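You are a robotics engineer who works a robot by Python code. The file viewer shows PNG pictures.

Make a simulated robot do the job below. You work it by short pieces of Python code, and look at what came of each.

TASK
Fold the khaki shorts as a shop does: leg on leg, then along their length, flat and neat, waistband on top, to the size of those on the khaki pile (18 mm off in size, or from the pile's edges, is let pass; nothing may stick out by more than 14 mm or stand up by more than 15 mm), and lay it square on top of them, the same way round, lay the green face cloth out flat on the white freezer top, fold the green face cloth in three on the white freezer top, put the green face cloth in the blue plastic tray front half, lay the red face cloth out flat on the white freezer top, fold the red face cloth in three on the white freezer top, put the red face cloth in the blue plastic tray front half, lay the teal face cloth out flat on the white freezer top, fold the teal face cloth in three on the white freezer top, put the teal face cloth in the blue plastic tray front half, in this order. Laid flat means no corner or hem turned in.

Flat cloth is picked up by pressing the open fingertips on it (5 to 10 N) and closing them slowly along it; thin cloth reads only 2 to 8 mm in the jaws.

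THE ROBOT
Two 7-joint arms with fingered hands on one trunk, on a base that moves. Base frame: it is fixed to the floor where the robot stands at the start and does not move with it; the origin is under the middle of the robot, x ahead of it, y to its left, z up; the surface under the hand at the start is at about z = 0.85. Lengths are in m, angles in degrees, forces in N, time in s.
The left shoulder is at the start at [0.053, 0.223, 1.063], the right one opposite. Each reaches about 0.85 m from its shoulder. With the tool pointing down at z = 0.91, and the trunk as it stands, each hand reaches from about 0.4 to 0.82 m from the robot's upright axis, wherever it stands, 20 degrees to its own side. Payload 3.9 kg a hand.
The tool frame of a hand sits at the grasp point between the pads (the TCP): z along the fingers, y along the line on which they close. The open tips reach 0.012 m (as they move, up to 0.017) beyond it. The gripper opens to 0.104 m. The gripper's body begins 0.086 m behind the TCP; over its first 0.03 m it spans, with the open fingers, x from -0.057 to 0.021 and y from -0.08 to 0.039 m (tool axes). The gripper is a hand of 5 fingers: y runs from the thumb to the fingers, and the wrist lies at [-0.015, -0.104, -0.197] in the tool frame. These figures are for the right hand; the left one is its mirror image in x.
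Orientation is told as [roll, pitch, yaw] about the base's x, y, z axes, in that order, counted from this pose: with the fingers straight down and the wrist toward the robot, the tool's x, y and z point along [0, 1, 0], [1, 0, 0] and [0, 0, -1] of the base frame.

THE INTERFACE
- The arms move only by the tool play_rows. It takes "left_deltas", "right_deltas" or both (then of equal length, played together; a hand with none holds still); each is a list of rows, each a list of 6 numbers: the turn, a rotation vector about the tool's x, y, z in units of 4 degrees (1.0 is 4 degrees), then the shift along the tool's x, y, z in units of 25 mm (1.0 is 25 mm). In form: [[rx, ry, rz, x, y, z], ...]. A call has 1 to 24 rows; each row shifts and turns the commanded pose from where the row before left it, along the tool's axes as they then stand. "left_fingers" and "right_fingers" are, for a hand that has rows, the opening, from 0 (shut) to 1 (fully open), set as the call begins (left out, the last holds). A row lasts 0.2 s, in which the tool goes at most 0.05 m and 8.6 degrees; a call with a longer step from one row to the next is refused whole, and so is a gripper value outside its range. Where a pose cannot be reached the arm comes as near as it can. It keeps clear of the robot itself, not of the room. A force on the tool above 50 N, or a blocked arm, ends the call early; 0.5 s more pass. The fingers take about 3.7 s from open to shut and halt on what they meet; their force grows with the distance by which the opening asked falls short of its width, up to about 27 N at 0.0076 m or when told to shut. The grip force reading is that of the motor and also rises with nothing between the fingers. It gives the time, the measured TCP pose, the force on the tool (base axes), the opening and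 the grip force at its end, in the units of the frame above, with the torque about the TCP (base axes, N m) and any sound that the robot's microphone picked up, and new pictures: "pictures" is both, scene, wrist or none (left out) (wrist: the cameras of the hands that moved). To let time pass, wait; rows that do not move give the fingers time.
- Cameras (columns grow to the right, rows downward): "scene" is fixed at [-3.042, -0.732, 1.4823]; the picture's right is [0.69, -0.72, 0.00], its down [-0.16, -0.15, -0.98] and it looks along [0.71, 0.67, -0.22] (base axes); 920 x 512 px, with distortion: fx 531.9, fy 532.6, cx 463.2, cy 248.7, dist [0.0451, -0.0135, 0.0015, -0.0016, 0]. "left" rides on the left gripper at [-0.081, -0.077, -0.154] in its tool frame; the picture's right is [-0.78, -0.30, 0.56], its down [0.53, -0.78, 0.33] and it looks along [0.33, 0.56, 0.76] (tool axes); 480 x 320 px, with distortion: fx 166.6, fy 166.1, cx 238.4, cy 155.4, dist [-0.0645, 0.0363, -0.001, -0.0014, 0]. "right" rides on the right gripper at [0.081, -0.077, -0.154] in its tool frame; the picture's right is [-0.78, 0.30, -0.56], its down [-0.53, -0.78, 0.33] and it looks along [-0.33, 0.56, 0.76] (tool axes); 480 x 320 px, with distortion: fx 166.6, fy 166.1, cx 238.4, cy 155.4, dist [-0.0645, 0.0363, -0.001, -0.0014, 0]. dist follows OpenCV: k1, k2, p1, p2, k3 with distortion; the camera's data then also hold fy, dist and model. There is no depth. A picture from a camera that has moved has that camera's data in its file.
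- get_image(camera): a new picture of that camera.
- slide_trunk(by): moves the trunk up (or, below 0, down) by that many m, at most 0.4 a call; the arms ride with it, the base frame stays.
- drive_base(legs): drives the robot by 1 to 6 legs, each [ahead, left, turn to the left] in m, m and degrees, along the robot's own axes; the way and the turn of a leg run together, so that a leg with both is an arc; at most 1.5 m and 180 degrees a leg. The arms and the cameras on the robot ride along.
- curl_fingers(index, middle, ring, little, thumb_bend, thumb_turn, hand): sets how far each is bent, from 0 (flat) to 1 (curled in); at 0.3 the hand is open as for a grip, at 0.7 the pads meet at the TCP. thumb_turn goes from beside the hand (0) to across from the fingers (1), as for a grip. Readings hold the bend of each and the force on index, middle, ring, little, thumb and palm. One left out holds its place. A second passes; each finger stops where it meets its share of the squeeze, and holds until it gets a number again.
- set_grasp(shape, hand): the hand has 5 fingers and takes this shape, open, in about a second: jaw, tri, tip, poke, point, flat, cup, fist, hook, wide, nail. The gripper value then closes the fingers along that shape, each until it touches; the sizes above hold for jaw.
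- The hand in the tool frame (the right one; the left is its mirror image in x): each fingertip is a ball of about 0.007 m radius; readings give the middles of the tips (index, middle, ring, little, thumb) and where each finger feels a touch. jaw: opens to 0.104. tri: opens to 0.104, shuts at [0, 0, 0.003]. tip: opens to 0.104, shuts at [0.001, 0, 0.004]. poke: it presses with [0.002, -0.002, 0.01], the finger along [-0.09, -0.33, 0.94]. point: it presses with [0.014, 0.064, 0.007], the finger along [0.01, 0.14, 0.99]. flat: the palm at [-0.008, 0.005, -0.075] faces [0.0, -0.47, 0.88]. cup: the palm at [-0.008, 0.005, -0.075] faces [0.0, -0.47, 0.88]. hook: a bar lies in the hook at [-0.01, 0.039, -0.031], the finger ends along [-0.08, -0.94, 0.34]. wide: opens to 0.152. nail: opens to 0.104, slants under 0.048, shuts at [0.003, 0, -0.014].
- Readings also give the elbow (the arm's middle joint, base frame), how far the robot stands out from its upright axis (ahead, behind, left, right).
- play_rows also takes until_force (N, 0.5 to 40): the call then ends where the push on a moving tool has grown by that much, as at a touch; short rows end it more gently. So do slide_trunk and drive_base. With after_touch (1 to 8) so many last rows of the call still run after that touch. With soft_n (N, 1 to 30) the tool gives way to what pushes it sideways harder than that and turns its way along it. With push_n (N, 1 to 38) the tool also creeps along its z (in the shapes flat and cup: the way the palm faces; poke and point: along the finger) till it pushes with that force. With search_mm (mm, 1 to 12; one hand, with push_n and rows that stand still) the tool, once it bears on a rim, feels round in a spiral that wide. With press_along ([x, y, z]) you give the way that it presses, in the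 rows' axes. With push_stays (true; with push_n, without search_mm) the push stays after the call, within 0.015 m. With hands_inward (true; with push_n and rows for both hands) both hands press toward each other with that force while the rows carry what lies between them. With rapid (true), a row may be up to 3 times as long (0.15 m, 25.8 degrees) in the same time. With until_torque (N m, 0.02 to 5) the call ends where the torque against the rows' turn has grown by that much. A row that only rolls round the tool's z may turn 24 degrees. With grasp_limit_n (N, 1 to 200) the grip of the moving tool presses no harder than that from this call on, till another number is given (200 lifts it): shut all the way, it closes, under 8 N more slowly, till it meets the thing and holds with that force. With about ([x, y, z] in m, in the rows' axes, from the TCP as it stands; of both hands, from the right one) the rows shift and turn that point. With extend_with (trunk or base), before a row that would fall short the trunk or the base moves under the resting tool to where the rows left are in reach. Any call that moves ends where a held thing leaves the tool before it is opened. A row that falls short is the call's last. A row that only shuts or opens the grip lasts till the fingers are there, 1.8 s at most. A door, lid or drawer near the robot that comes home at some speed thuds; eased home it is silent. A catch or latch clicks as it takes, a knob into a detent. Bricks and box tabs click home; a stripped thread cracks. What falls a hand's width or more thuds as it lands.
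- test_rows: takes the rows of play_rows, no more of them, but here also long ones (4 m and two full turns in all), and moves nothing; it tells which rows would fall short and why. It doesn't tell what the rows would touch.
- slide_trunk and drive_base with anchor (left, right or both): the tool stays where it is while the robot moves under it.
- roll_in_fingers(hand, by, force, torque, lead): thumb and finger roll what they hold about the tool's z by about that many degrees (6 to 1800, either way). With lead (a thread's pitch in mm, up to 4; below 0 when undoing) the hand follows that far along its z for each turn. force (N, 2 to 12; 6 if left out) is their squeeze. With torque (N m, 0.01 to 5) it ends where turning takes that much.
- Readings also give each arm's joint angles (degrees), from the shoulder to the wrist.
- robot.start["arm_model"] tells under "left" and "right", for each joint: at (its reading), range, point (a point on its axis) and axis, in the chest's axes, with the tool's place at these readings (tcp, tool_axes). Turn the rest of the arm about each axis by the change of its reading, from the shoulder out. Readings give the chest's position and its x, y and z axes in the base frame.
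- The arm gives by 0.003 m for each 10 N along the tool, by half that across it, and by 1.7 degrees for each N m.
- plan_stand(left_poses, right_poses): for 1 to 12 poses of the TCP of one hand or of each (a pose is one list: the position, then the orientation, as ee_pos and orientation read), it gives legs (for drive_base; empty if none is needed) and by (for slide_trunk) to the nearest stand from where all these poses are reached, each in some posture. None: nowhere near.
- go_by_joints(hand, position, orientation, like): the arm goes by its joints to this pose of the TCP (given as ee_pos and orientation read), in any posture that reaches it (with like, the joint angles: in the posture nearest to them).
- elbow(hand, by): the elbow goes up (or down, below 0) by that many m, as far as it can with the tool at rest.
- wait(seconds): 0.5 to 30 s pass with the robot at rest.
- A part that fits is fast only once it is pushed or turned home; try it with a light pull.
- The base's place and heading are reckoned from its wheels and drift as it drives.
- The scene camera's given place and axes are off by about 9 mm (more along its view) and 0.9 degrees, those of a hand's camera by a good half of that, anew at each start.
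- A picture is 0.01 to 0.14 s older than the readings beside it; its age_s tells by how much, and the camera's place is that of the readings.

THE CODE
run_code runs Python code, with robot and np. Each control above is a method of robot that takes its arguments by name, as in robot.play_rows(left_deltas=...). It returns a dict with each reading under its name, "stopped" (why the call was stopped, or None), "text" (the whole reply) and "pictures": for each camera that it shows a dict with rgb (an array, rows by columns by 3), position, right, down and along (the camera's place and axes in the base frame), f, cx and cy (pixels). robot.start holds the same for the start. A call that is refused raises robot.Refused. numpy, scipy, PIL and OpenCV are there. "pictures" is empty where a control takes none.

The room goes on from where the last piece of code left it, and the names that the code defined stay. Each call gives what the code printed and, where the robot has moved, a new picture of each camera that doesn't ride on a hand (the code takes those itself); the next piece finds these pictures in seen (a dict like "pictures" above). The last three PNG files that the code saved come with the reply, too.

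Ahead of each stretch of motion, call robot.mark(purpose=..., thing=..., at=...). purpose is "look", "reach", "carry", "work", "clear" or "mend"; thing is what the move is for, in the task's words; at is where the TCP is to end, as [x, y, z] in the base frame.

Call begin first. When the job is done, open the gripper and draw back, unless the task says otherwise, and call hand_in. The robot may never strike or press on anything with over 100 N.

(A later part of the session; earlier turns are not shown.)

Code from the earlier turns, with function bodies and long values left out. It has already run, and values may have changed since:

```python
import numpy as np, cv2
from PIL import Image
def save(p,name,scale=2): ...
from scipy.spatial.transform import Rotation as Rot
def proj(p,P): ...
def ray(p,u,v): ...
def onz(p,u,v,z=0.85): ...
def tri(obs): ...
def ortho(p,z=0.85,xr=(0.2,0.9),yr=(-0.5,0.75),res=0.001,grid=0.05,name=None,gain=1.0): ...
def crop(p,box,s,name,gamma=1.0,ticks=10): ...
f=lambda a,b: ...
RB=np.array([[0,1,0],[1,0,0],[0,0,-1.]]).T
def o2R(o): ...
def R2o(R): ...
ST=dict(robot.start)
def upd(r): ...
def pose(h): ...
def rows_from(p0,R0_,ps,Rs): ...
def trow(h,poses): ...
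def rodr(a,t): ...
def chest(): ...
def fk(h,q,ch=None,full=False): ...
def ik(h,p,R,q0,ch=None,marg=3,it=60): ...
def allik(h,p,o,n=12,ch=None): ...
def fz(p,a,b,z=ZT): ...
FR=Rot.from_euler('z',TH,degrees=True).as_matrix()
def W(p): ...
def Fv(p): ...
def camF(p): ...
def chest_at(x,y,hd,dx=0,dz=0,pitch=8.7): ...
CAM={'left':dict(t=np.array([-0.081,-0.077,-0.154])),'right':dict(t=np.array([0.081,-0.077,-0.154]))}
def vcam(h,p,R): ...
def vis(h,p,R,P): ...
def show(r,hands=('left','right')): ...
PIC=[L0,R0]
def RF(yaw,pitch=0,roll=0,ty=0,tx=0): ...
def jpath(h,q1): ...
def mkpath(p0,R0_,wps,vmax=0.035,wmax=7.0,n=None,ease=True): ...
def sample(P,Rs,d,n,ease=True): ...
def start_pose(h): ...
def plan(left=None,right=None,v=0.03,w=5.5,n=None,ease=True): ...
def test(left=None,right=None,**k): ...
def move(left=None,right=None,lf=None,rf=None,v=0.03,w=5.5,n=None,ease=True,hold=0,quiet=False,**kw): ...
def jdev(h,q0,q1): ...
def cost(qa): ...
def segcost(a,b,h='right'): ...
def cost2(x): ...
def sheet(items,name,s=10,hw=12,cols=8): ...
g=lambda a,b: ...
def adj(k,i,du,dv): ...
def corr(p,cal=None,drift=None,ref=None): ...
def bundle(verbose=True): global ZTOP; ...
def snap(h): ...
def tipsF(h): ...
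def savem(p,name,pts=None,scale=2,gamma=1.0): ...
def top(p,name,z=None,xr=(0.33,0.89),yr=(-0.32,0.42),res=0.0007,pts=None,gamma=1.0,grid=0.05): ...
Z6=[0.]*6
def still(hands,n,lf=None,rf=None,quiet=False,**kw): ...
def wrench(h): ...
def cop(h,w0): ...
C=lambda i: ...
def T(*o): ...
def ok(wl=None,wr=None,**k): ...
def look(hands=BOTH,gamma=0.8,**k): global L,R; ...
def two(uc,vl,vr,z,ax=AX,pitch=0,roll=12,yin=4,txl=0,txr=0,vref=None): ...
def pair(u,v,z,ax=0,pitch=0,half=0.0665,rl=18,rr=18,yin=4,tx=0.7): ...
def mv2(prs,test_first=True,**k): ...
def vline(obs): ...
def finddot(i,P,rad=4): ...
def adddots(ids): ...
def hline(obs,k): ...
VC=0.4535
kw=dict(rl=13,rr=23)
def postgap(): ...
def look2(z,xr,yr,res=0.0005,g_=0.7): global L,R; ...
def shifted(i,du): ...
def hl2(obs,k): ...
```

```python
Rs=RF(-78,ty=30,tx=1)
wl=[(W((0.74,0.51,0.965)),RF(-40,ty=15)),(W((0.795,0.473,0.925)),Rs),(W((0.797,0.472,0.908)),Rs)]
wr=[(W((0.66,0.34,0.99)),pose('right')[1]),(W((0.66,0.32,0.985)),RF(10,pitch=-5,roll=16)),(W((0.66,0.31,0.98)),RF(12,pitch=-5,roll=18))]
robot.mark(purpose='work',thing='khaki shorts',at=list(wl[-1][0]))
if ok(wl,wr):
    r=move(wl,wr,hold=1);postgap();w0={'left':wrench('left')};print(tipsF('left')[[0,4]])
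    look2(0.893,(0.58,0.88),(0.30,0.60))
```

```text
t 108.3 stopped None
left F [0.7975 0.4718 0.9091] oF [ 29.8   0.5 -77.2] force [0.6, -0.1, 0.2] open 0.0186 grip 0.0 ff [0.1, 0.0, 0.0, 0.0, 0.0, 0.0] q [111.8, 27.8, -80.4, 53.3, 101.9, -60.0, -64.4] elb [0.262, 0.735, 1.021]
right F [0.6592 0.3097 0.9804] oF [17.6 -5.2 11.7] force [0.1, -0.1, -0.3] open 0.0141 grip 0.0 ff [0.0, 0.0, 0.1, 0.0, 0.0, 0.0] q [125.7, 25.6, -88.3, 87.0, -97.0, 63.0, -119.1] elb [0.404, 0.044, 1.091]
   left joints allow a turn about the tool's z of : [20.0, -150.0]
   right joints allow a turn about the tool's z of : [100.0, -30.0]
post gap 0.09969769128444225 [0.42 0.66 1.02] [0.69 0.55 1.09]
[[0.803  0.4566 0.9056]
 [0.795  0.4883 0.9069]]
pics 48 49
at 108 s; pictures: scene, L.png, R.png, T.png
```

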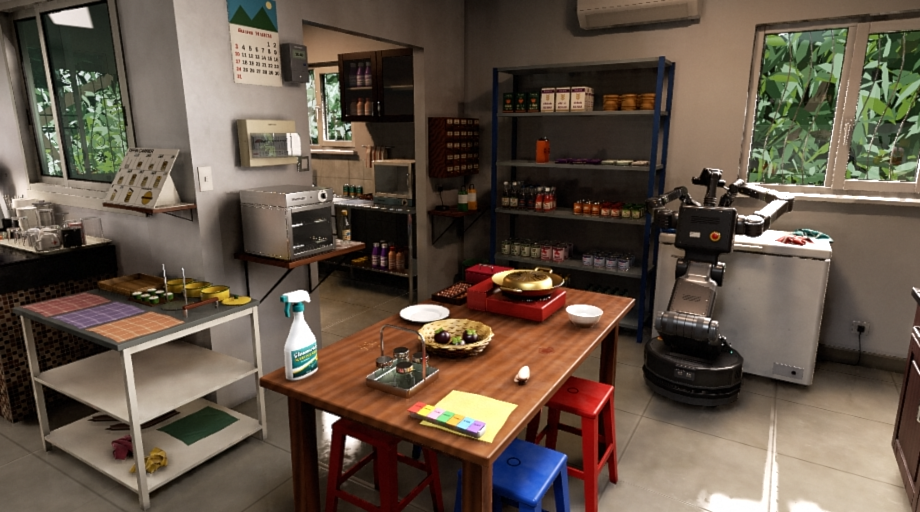

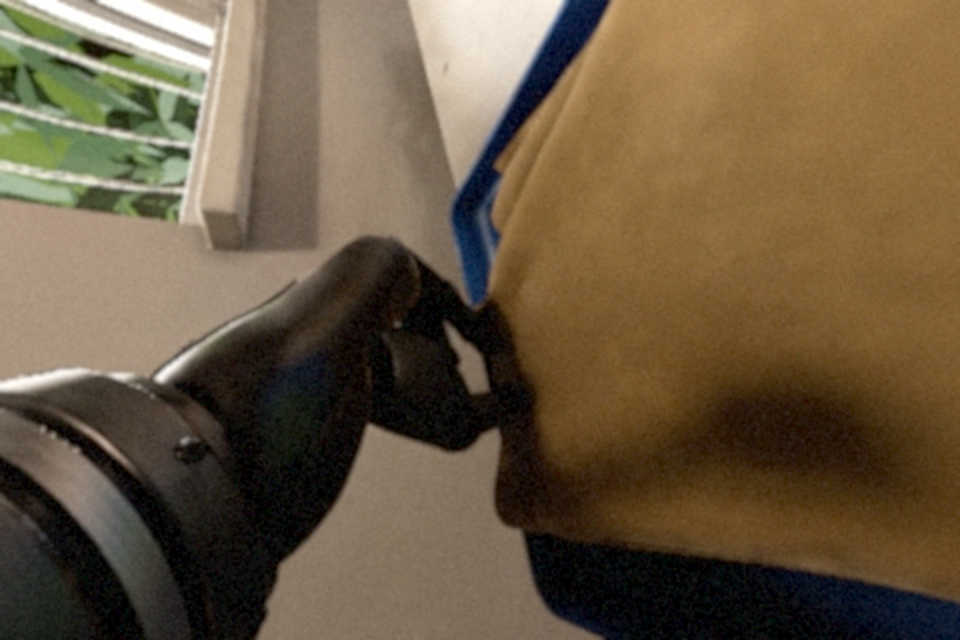

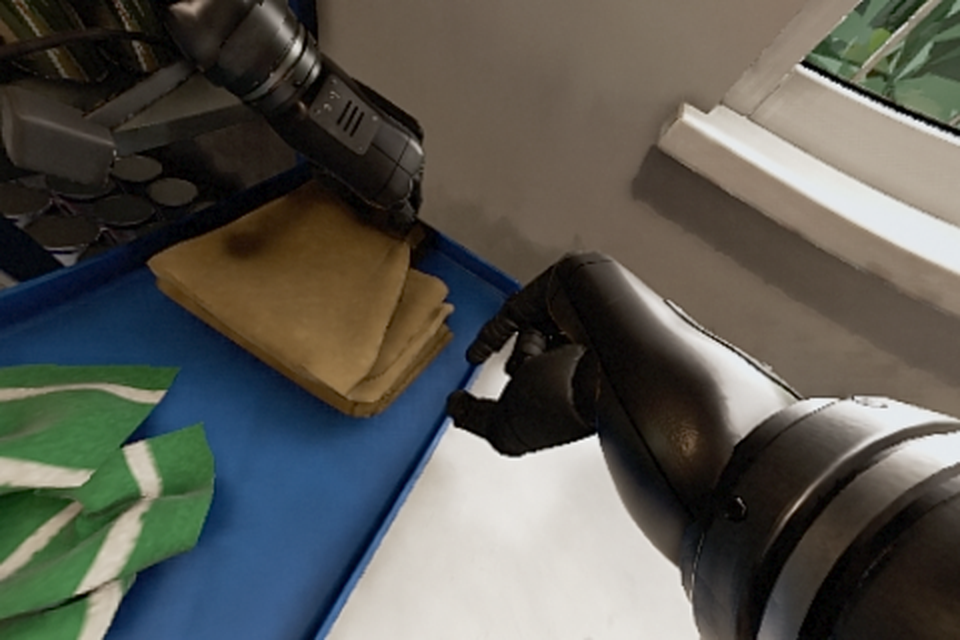

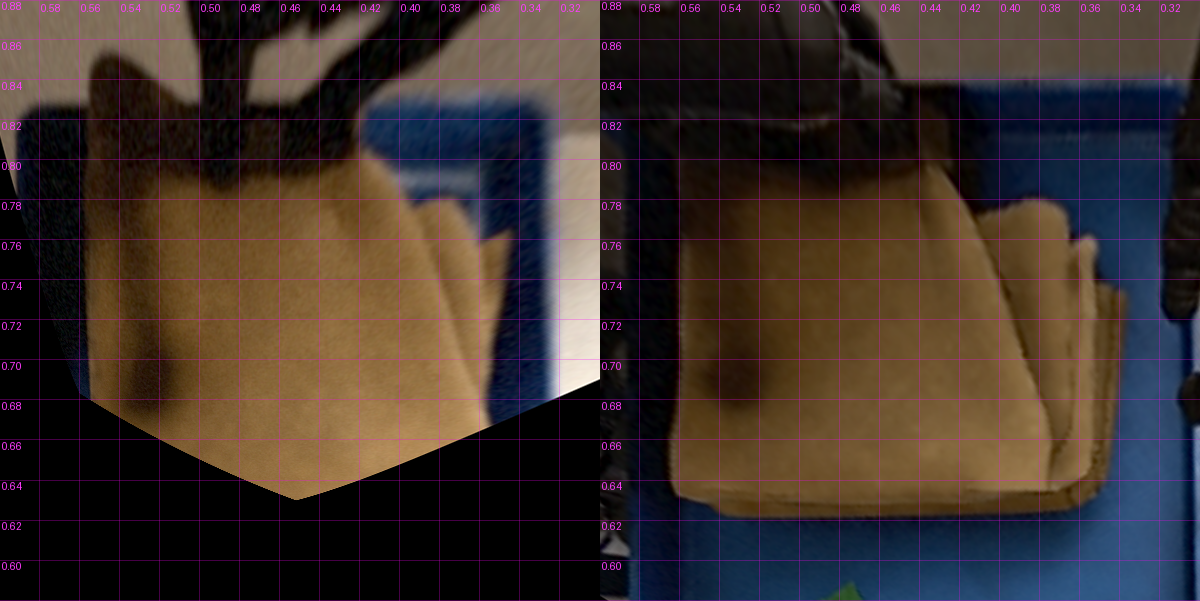

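```python
def down_in_tool(h): return [float(x) for x in pose(h)[1].T@np.array([0,0,-1.])]
r=still(('left',),7,push_n=5,press_along=down_in_tool('left'));cop('left',w0['left']);print(tipsF('left')[[0,4]])
```

```text
t 110.3 stopped None
left F [0.797  0.4718 0.9011] oF [ 30.    0.4 -77.2] force [-0.7, -0.3, 4.3] open 0.0157 grip 0.0 ff [0.0, 0.0, 0.0, 0.0, 0.0, 0.1] q [110.8, 28.2, -80.3, 54.1, 101.4, -59.1, -64.2] elb [0.261, 0.737, 1.016]
   left_mean force : [0.08, -0.27, 2.13]
   right_mean force : [0.04, 0.02, -0.36]
   left joints allow a turn about the tool's z of : [20.0, -150.0]
left F tool [ 1.  -0.4 -4.2] T [ 0.01  -0.    -0.017] centre of pressure x,y mm [-0.  -2.4]
[[0.8025 0.4565 0.8976]
 [0.7959 0.4875 0.8979]]
at 110 s; pictures: scene
```

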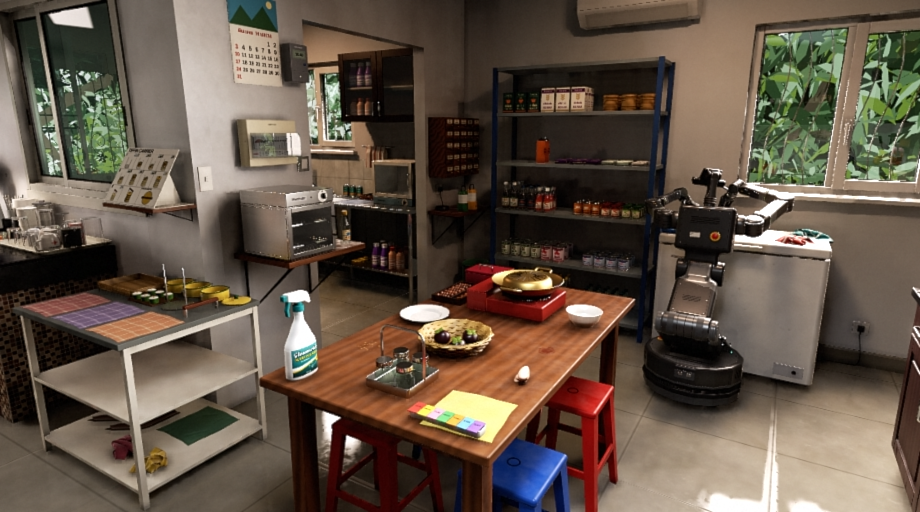

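```python
rows=[[-0.25,0,0,0,0.125,0]]+[[0,0,0,0,0.125,0]]*3+[Z6]*2
r=show(robot.play_rows(left_deltas=rows,left_fingers=0.42,push_n=4,press_along=down_in_tool('left')),('left',));print(tipsF('left')[[0,4]])
p,Rr=pose('left')
r=move([(p+[0,0,0.02],Rr),(W((0.77,0.49,0.955)),RF(-55,ty=20))],None,n=7)
look2(0.893,(0.58,0.88),(0.30,0.60),g_=0.6)
```

```text
t 112.0 stopped None
left F [0.7995 0.4597 0.8995] oF [ 30.1  -0.2 -77.9] force [-1.0, -0.3, 4.0] open 0.0198 grip 2.7 ff [0.0, 0.1, 0.0, 0.0, 0.0, 0.0] q [110.4, 26.9, -79.8, 53.4, 101.4, -58.6, -64.6] elb [0.266, 0.731, 1.014]
   left_mean force : [-0.33, 0.08, 2.92]
   right_mean force : [0.0, 0.06, -0.38]
   left joints allow a turn about the tool's z of : [20.0, -140.0]
[[0.8022 0.4486 0.8979]
 [0.7978 0.4702 0.8987]]
t 114.0 stopped None
left F [0.7703 0.4904 0.9533] oF [ 19.9   0.1 -54.8] force [0.4, 0.2, 0.2] open 0.0442 grip 0.0 ff [0.1, 0.0, 0.1, 0.0, 0.0, 0.0] q [119.9, 29.7, -85.6, 58.4, 95.3, -65.1, -31.8] elb [0.248, 0.741, 1.059]
   left joints allow a turn about the tool's z of : [30.0, -140.0]
pics 50 51
at 114 s; pictures: scene, L.png, R.png, T.png
```

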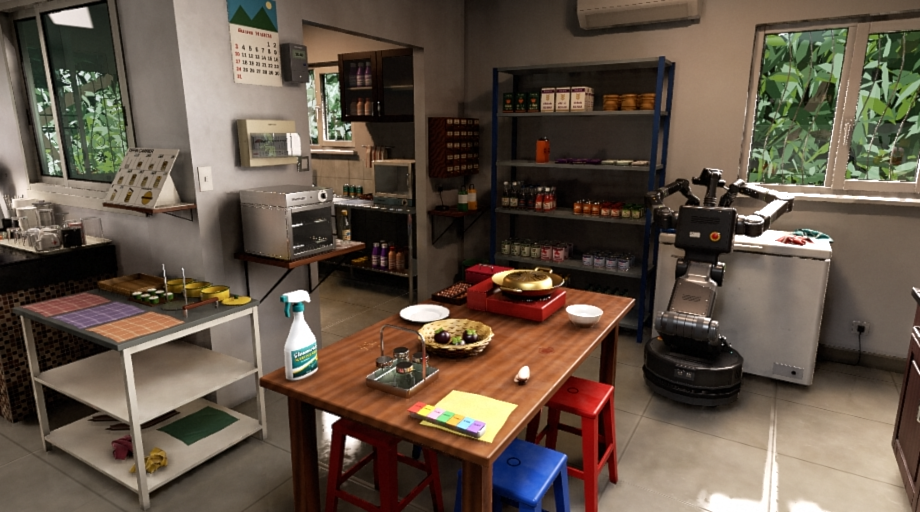

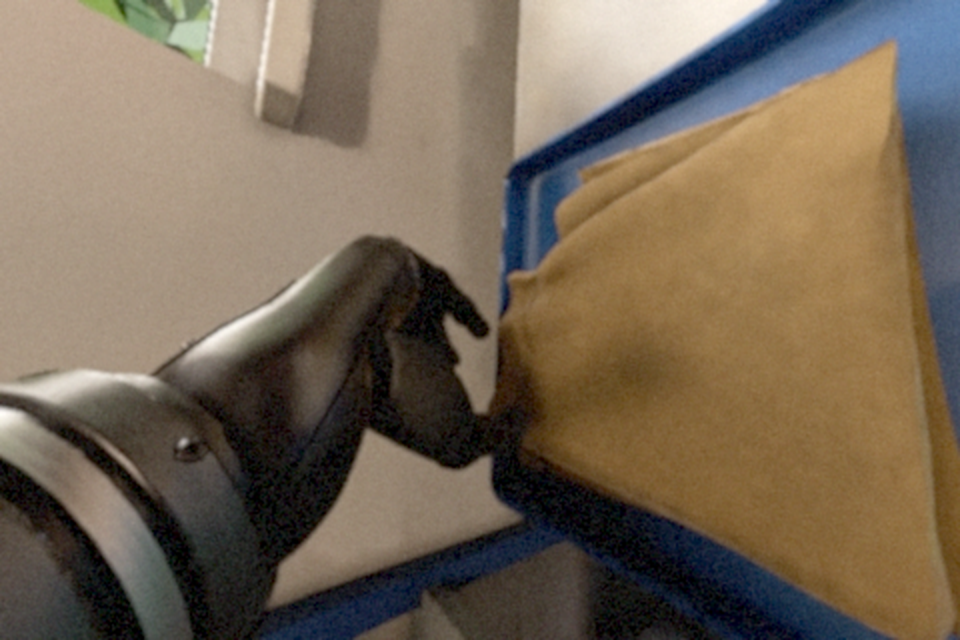

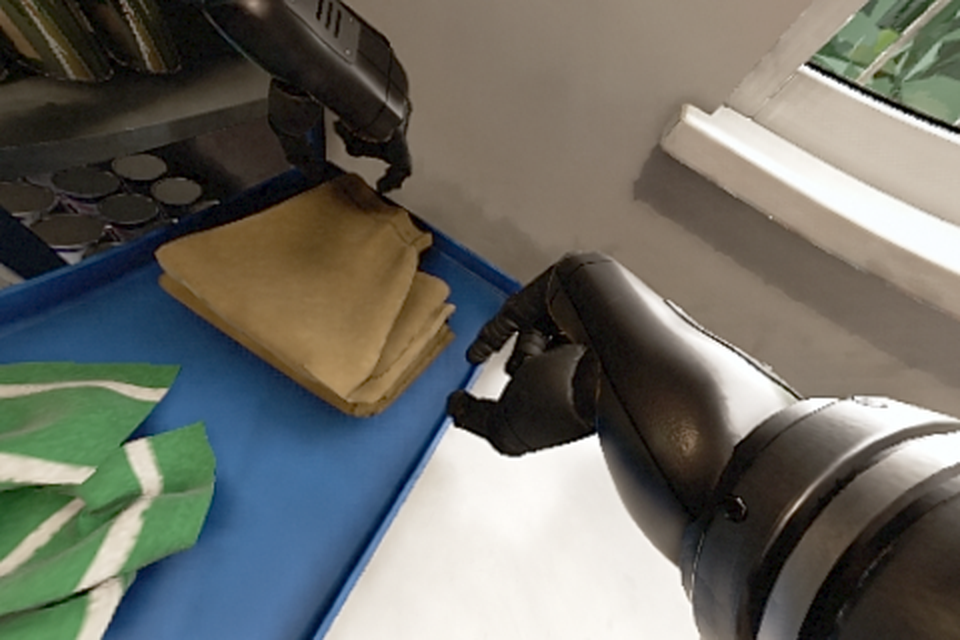

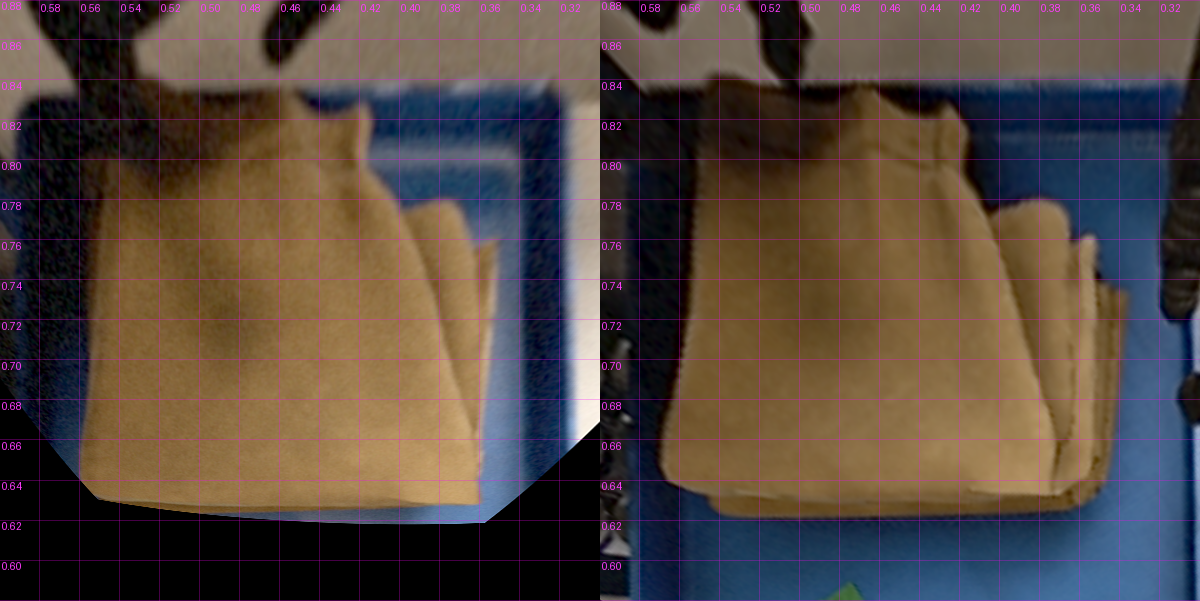

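```python
print(ST['t'])
crop(PIC[51],(70,78,235,215),7,'R.png',0.55)
crop(PIC[49],(70,78,235,215),7,'T.png',0.55)
crop(PIC[50],(235,10,480,320),4,'L.png',0.55)
```

```text
114.0
at 114 s; pictures: R.png, T.png, L.png
```

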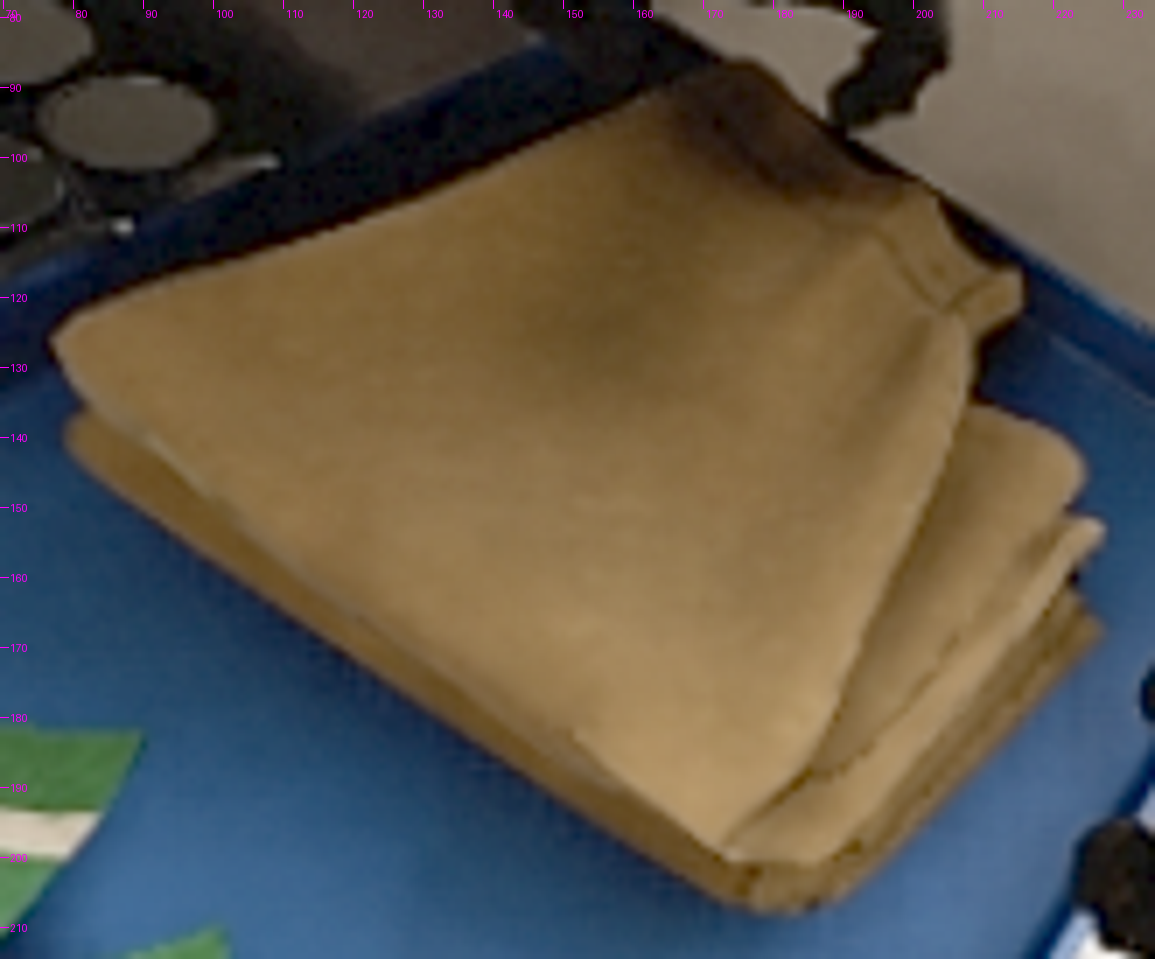

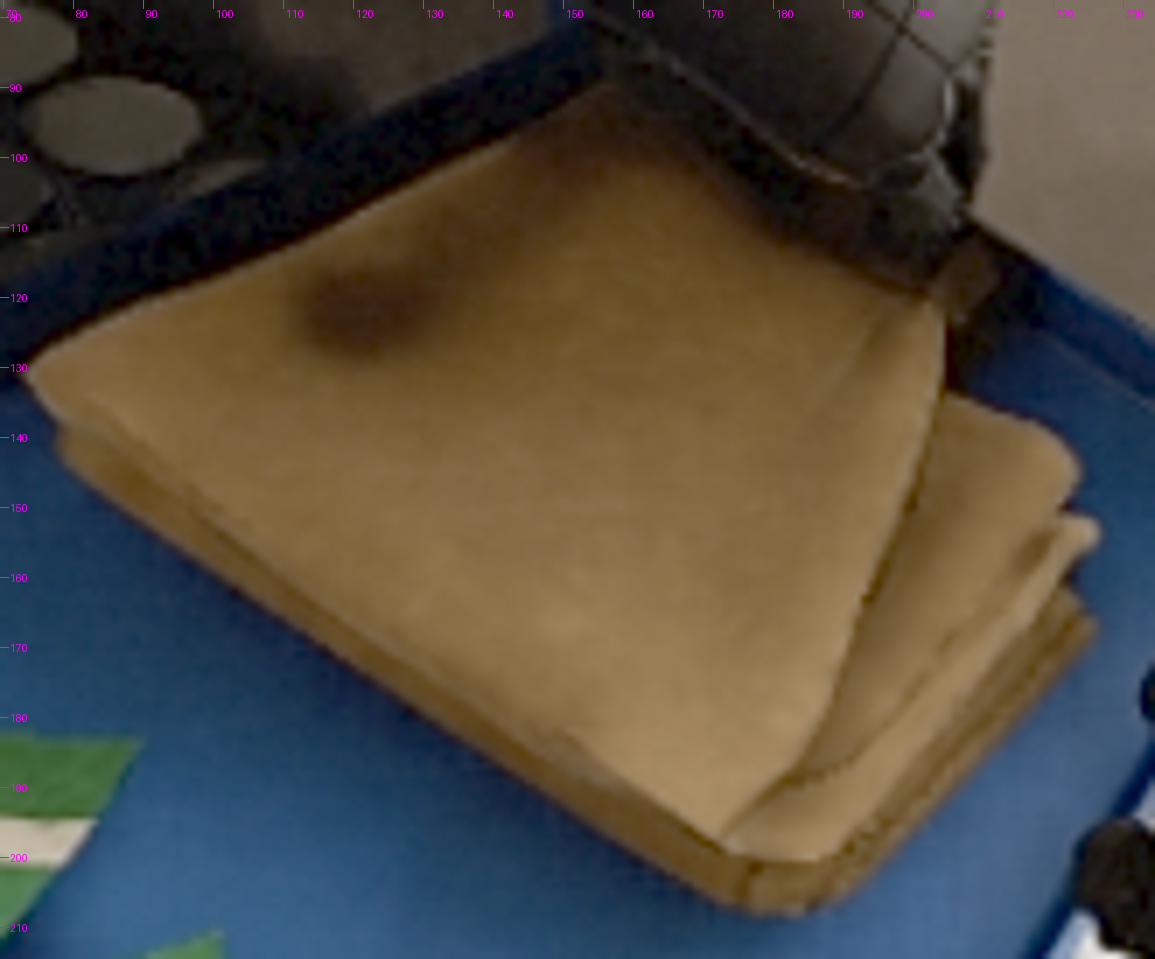

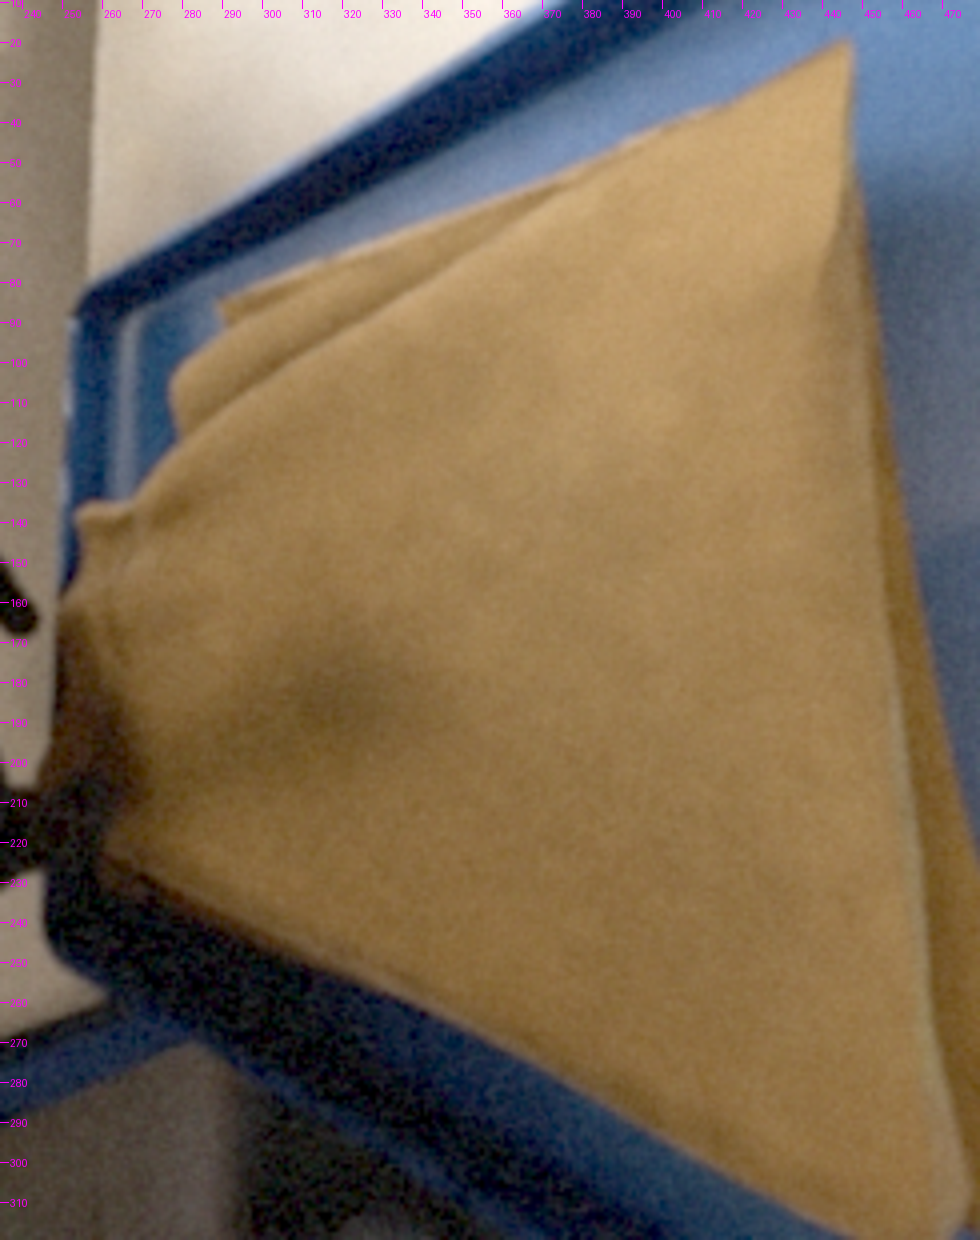

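```python
Rs=RF(-80,ty=30,tx=0.5)
wl=[(W((0.798,0.513,0.925)),Rs),(W((0.800,0.513,0.909)),Rs)]
robot.mark(purpose='mend',thing='khaki shorts',at=list(W((0.799,0.526,0.901))))
if ok(wl):
    r=move(wl,None,lf=0.17,n=8,quiet=True);postgap()
    r=still(('left',),6,push_n=4,press_along=down_in_tool('left'));print(tipsF('left')[[0,4]])
    d=pose('left')[1].T@W((-0.001,0.013,0))/0.025/4
    r=show(robot.play_rows(left_deltas=[[0,0,0]+[float(x) for x in d]]*4+[Z6],push_n=4,press_along=down_in_tool('left')),('left',));print(tipsF('left')[[0,4]])
    p,Rr=pose('left')
    r=move([(p+[0,0,0.025],Rr),(W((0.75,0.51,0.975)),RF(-45,ty=12))],None,n=8)
    look2(0.893,(0.58,0.88),(0.30,0.60),g_=0.6)
```

```text
post gap 0.07320238321436996 [0.41 0.67 1.01] [0.7  0.6  1.09]
t 117.5 stopped None
left F [0.8    0.5127 0.9025] oF [ 29.9   0.4 -80. ] force [0.7, 0.1, 1.2] open 0.0176 grip 0.1 ff [0.0, 0.0, 0.1, 0.0, 0.0, 0.1] q [109.4, 29.8, -75.4, 48.8, 103.6, -64.2, -74.4] elb [0.256, 0.744, 1.01]
   left_mean force : [0.47, -0.12, 0.77]
   right_mean force : [0.2, 0.29, -0.18]
   left joints allow a turn about the tool's z of : [20.0, -190.0]
[[0.805  0.4975 0.8985]
 [0.7981 0.5292 0.8999]]
t 119.1 stopped None
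left F [0.7996 0.5246 0.9007] oF [ 29.9   0.3 -80.1] force [1.1, -2.0, 3.8] open 0.0179 grip 0.2 ff [0.1, 0.1, 0.1, 0.0, 0.0, 0.0] q [108.9, 30.7, -74.6, 48.3, 103.9, -64.8, -76.0] elb [0.253, 0.748, 1.008]
   left joints allow a turn about the tool's z of : [20.0, -190.0]
[[0.8045 0.5095 0.8967]
 [0.7977 0.5412 0.8981]]
t 121.2 stopped None
left F [0.7498 0.5103 0.9736] oF [ 12.1  -0.1 -45. ] force [0.4, 0.2, 0.0] open 0.0189 grip 0.1 ff [0.1, 0.0, 0.1, 0.1, 0.0, 0.0] q [121.2, 31.7, -82.7, 58.6, 94.5, -71.6, -20.8] elb [0.239, 0.75, 1.066]
   left joints allow a turn about the tool's z of : [30.0, -130.0]
pics 52 53
at 121 s; pictures: scene, L.png, R.png, T.png
```

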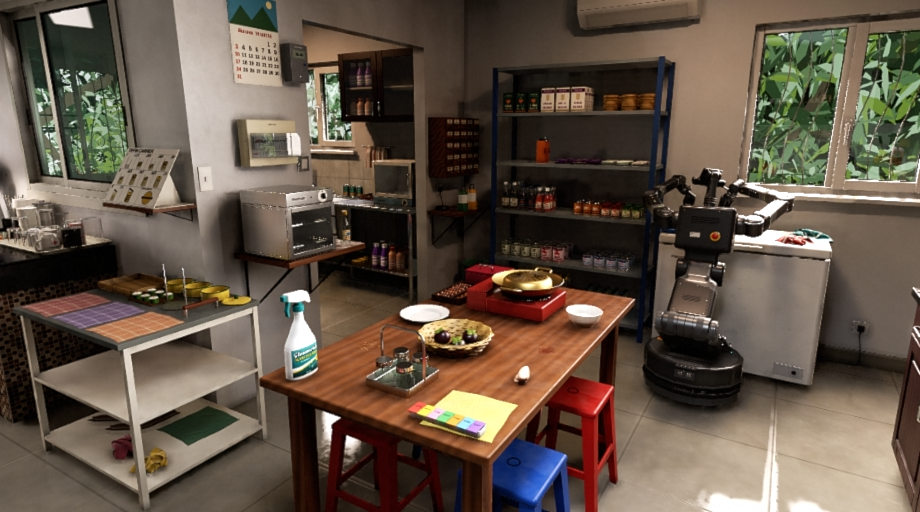

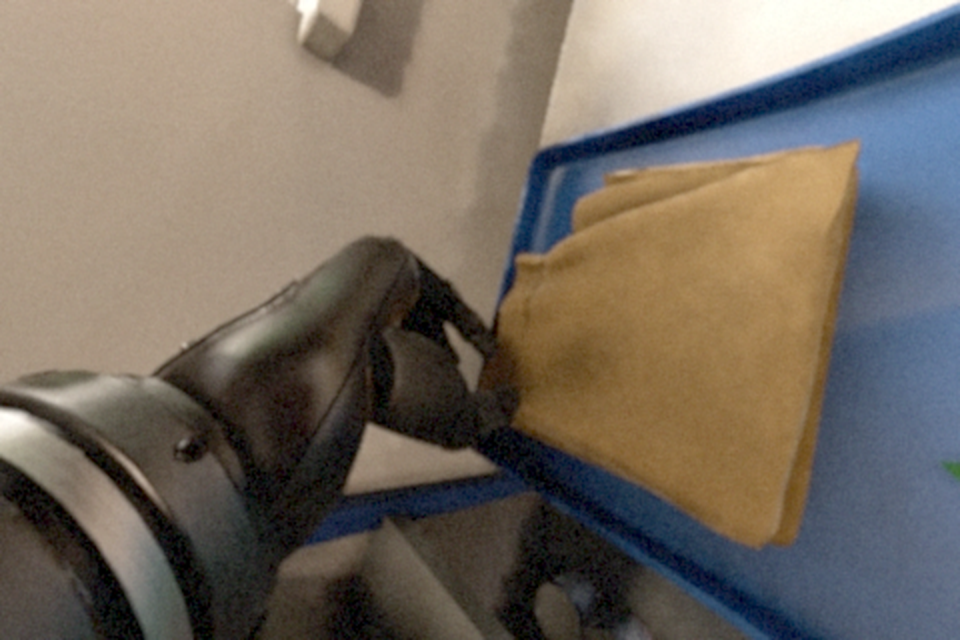

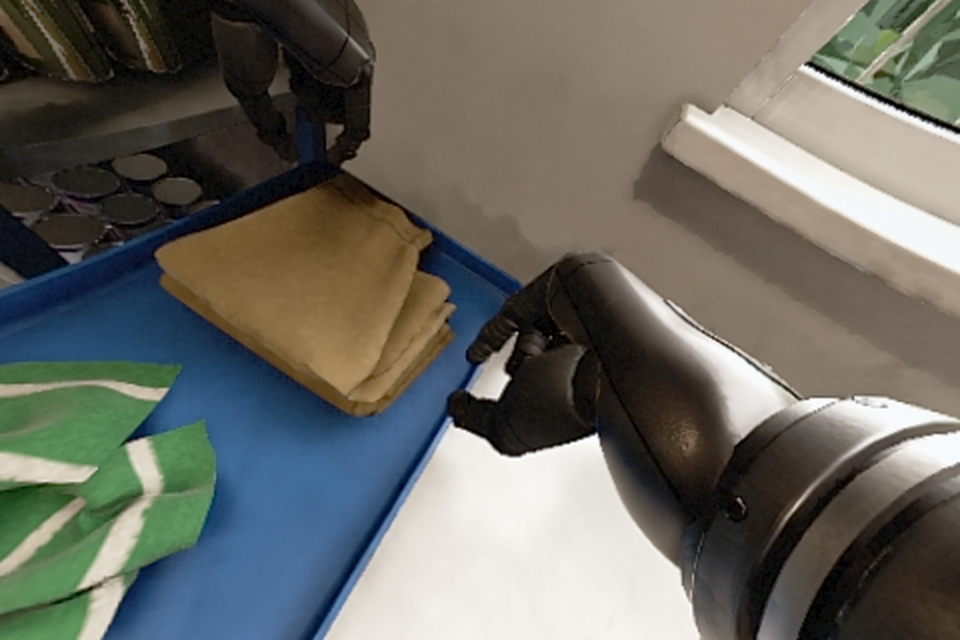

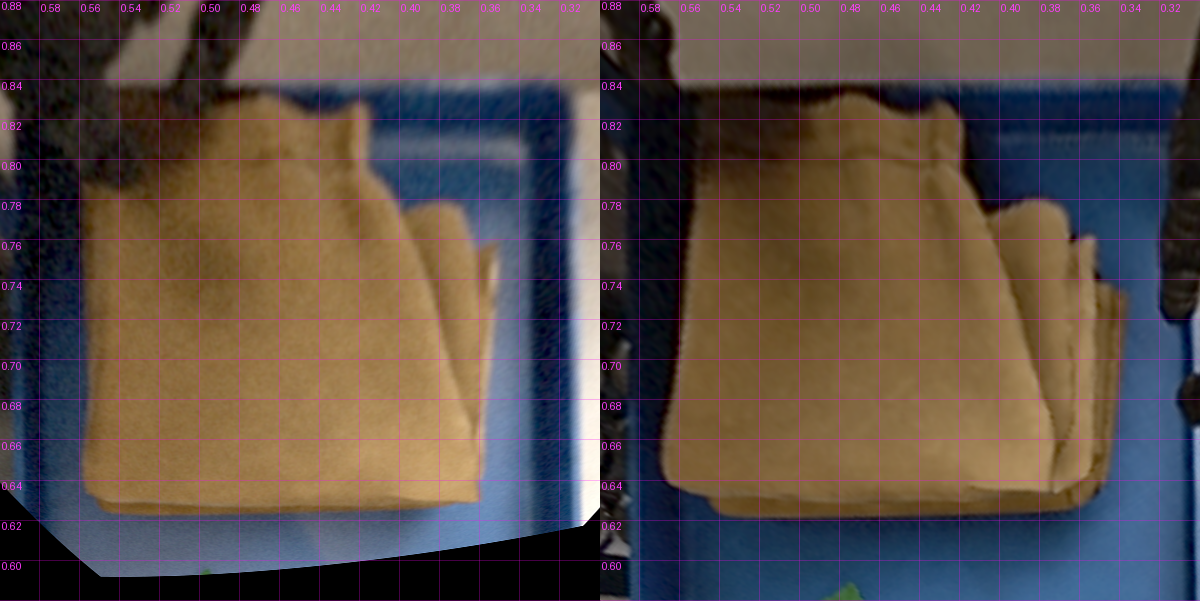

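```python
robot.mark(purpose='work',thing='khaki shorts',at=list(W((0.75,0.52,0.83))))
r=upd(robot.set_grasp(shape='flat',hand='left'));tp=np.array(ST['left_fingertips']);print(tp)
nP=np.array([0,-0.47,0.88]);nP/=np.linalg.norm(nP);dP=np.array([0,nP[2],-nP[1]]);palm=np.array([0.008,0.005,-0.075])
print('normal',(tp-palm)@nP,'along',(tp-palm)@dP,'cam',(CAM['left']['t']-palm)@nP,(CAM['left']['t']-palm)@dP)
R=snap('right');savem(R,'R.png',None,2,0.6)
```

```text
[[-0.0101  0.0917 -0.0206]
 [ 0.011   0.103  -0.0173]
 [ 0.033   0.0914 -0.0182]
 [ 0.0538  0.0652 -0.0284]
 [-0.0438  0.0536 -0.0461]]
normal [0.0071 0.0047 0.0094 0.0127 0.0026] along [0.1021 0.1136 0.103  0.0751 0.0565] cam -0.030826093521825425 -0.11039723083905373
at 122 s; pictures: scene, R.png
```

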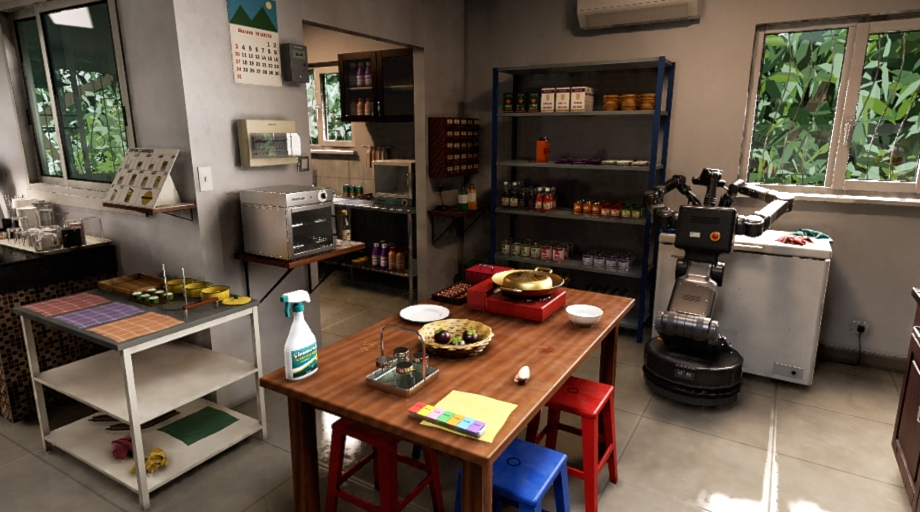

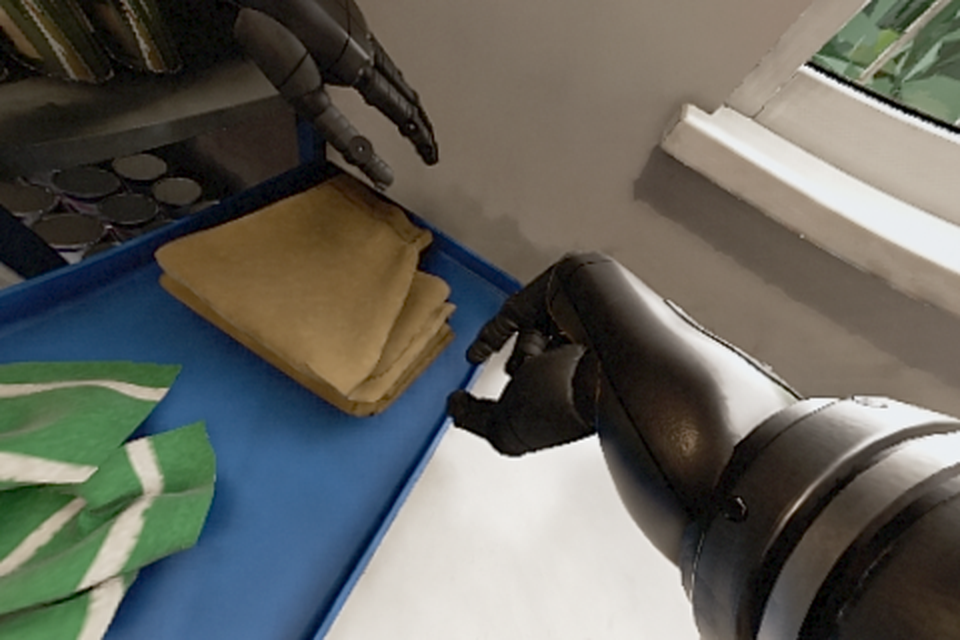

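```python
def flatpose(u,v,z,yaw,pit=2.5,roll=5):
    Rm=FR@Rot.from_euler('z',yaw,degrees=True).as_matrix()@Rot.from_euler('y',-pit,degrees=True).as_matrix()@Rot.from_euler('x',roll,degrees=True).as_matrix()@Rot.from_euler('y',-28.1,degrees=True).as_matrix()@RB
    return W((u,v,z))-Rm@palm,Rm
a=flatpose(0.714,0.524,0.928,-18)
print('tips',np.round((a[0]+tp@a[1].T)@FR,3),'cam',Fv(a[0]+a[1]@CAM['left']['t']))
a0=flatpose(0.705,0.525,0.985,-25,pit=-12)
q,e=ik('left',a[0]-[0,0,0.03],a[1],ST['left_joint angles']);pts=fk('left',q,full=True)[2]@FR;print(q,e,pts[3],pts[5])
if ok([a0,a,(a[0]-[0,0,0.035],a[1])]):
    r=move([a0,a],None);postgap();print(tipsF('left'))
    R=snap('right');savem(R,'R.png',None,2,0.6)
```

```text
tips [[0.806 0.476 0.924]
 [0.823 0.492 0.929]
 [0.82  0.517 0.925]
 [0.8   0.545 0.923]
 [0.752 0.458 0.923]] cam [0.5795 0.4702 0.946 ]
[ 95.9254  52.0765 -83.2378  96.6005  34.9629 -35.3598  49.5826] 0.00013589618122959458 [0.3345 0.7701 0.9506] [0.5658 0.5743 0.948 ]
t 124.2 stopped None
left F [0.7446 0.5125 0.8602] oF [  5.8 -30.7 -20.7] force [0.8, -0.2, 0.2] open 0.0 grip 0.0 ff [0.0, 0.1, 0.0, 0.1, 0.0, 0.0] q [100.5, 52.3, -84.1, 97.3, 39.7, -37.4, 47.3] elb [0.159, 0.826, 0.968]
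   left joints allow a turn about the tool's z of : [10.0, -160.0]
post gap 0.10949145387068195 [0.34 0.77 0.97] [0.56 0.57 0.98]
[[0.8058 0.4748 0.9291]
 [0.8227 0.4929 0.9318]
 [0.8215 0.5163 0.9339]
 [0.8034 0.5444 0.9312]
 [0.7539 0.4615 0.9248]]
at 124 s; pictures: scene, R.png
```

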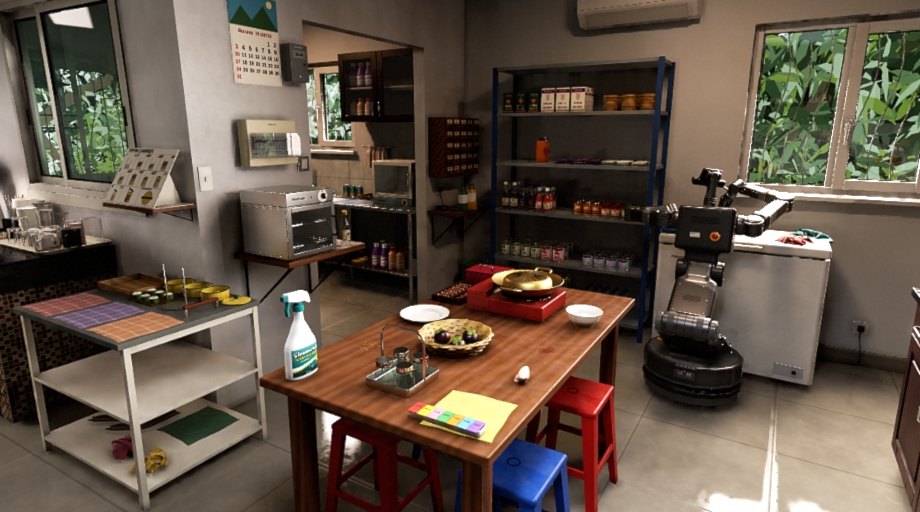

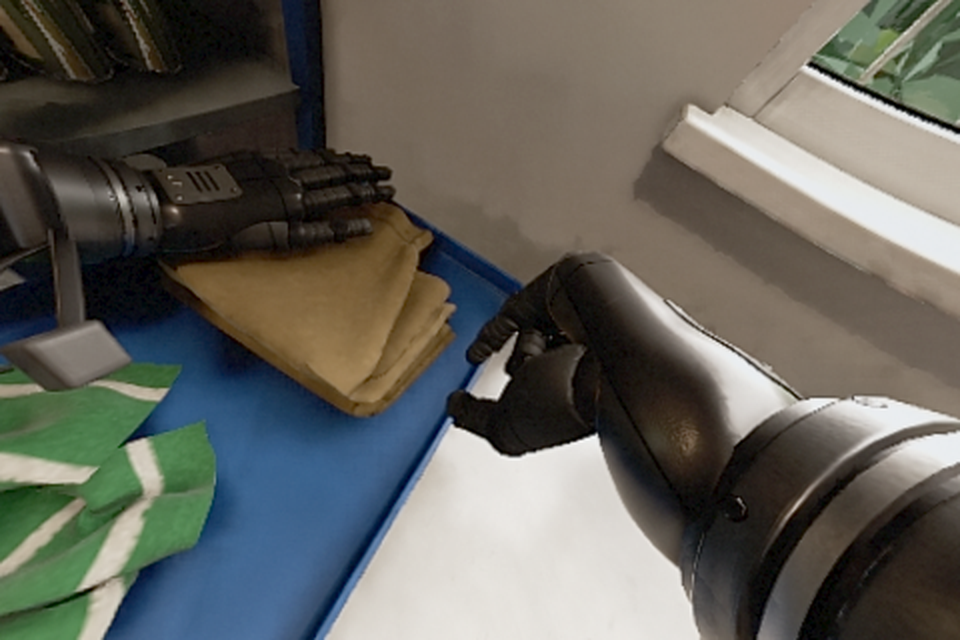

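```python
Lb=snap('left')
a=flatpose(0.712,0.525,0.912,-18,pit=0.5,roll=0.5)
r=move([a],None,n=3,quiet=True);print(tipsF('left')[:,2]);w0={'left':wrench('left')}
r=still(('left',),9,push_n=14,press_along=down_in_tool('left'));print(tipsF('left'));print('palm',Fv(pose('left')[0]+pose('left')[1]@palm))
R=snap('right');savem(R,'T.png',None,2,0.6)
p,Rr=pose('left');r=move([(p+[0,0,0.022],Rr),flatpose(0.70,0.525,0.95,-18,pit=0,roll=2)],None,n=5,quiet=True)
L=snap('left');R=snap('right');savem(R,'R.png',None,2,0.6)
Image.fromarray(np.vstack([cv2.resize((255*(p['rgb'][60:260,150:480]/255.)**0.6).astype(np.uint8),None,fx=3,fy=3,interpolation=cv2.INTER_CUBIC) for p in(Lb,L)])).save('L.png')
```

```text
[0.9111 0.9116 0.9123 0.909  0.9111]
t 127.5 stopped None
left F [0.7394 0.5069 0.8329] oF [  0.  -28.5 -18.1] force [-0.7, -0.4, 13.9] open 0.0 grip 0.2 ff [0.0, 0.0, 0.0, 0.0, 0.0, 0.1] q [97.5, 52.0, -83.8, 95.7, 42.7, -34.9, 48.0] elb [0.159, 0.825, 0.956]
   left_mean force : [-0.22, 0.17, 9.63]
   right_mean force : [0.27, 0.12, -0.24]
   left joints allow a turn about the tool's z of : [10.0, -170.0]
[[0.8051 0.4725 0.9006]
 [0.8219 0.4918 0.9005]
 [0.8209 0.5153 0.901 ]
 [0.8029 0.5432 0.899 ]
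 [0.7524 0.4587 0.9018]]
palm [0.712  0.5242 0.9012]
at 129 s; pictures: scene, T.png, R.png, L.png
```

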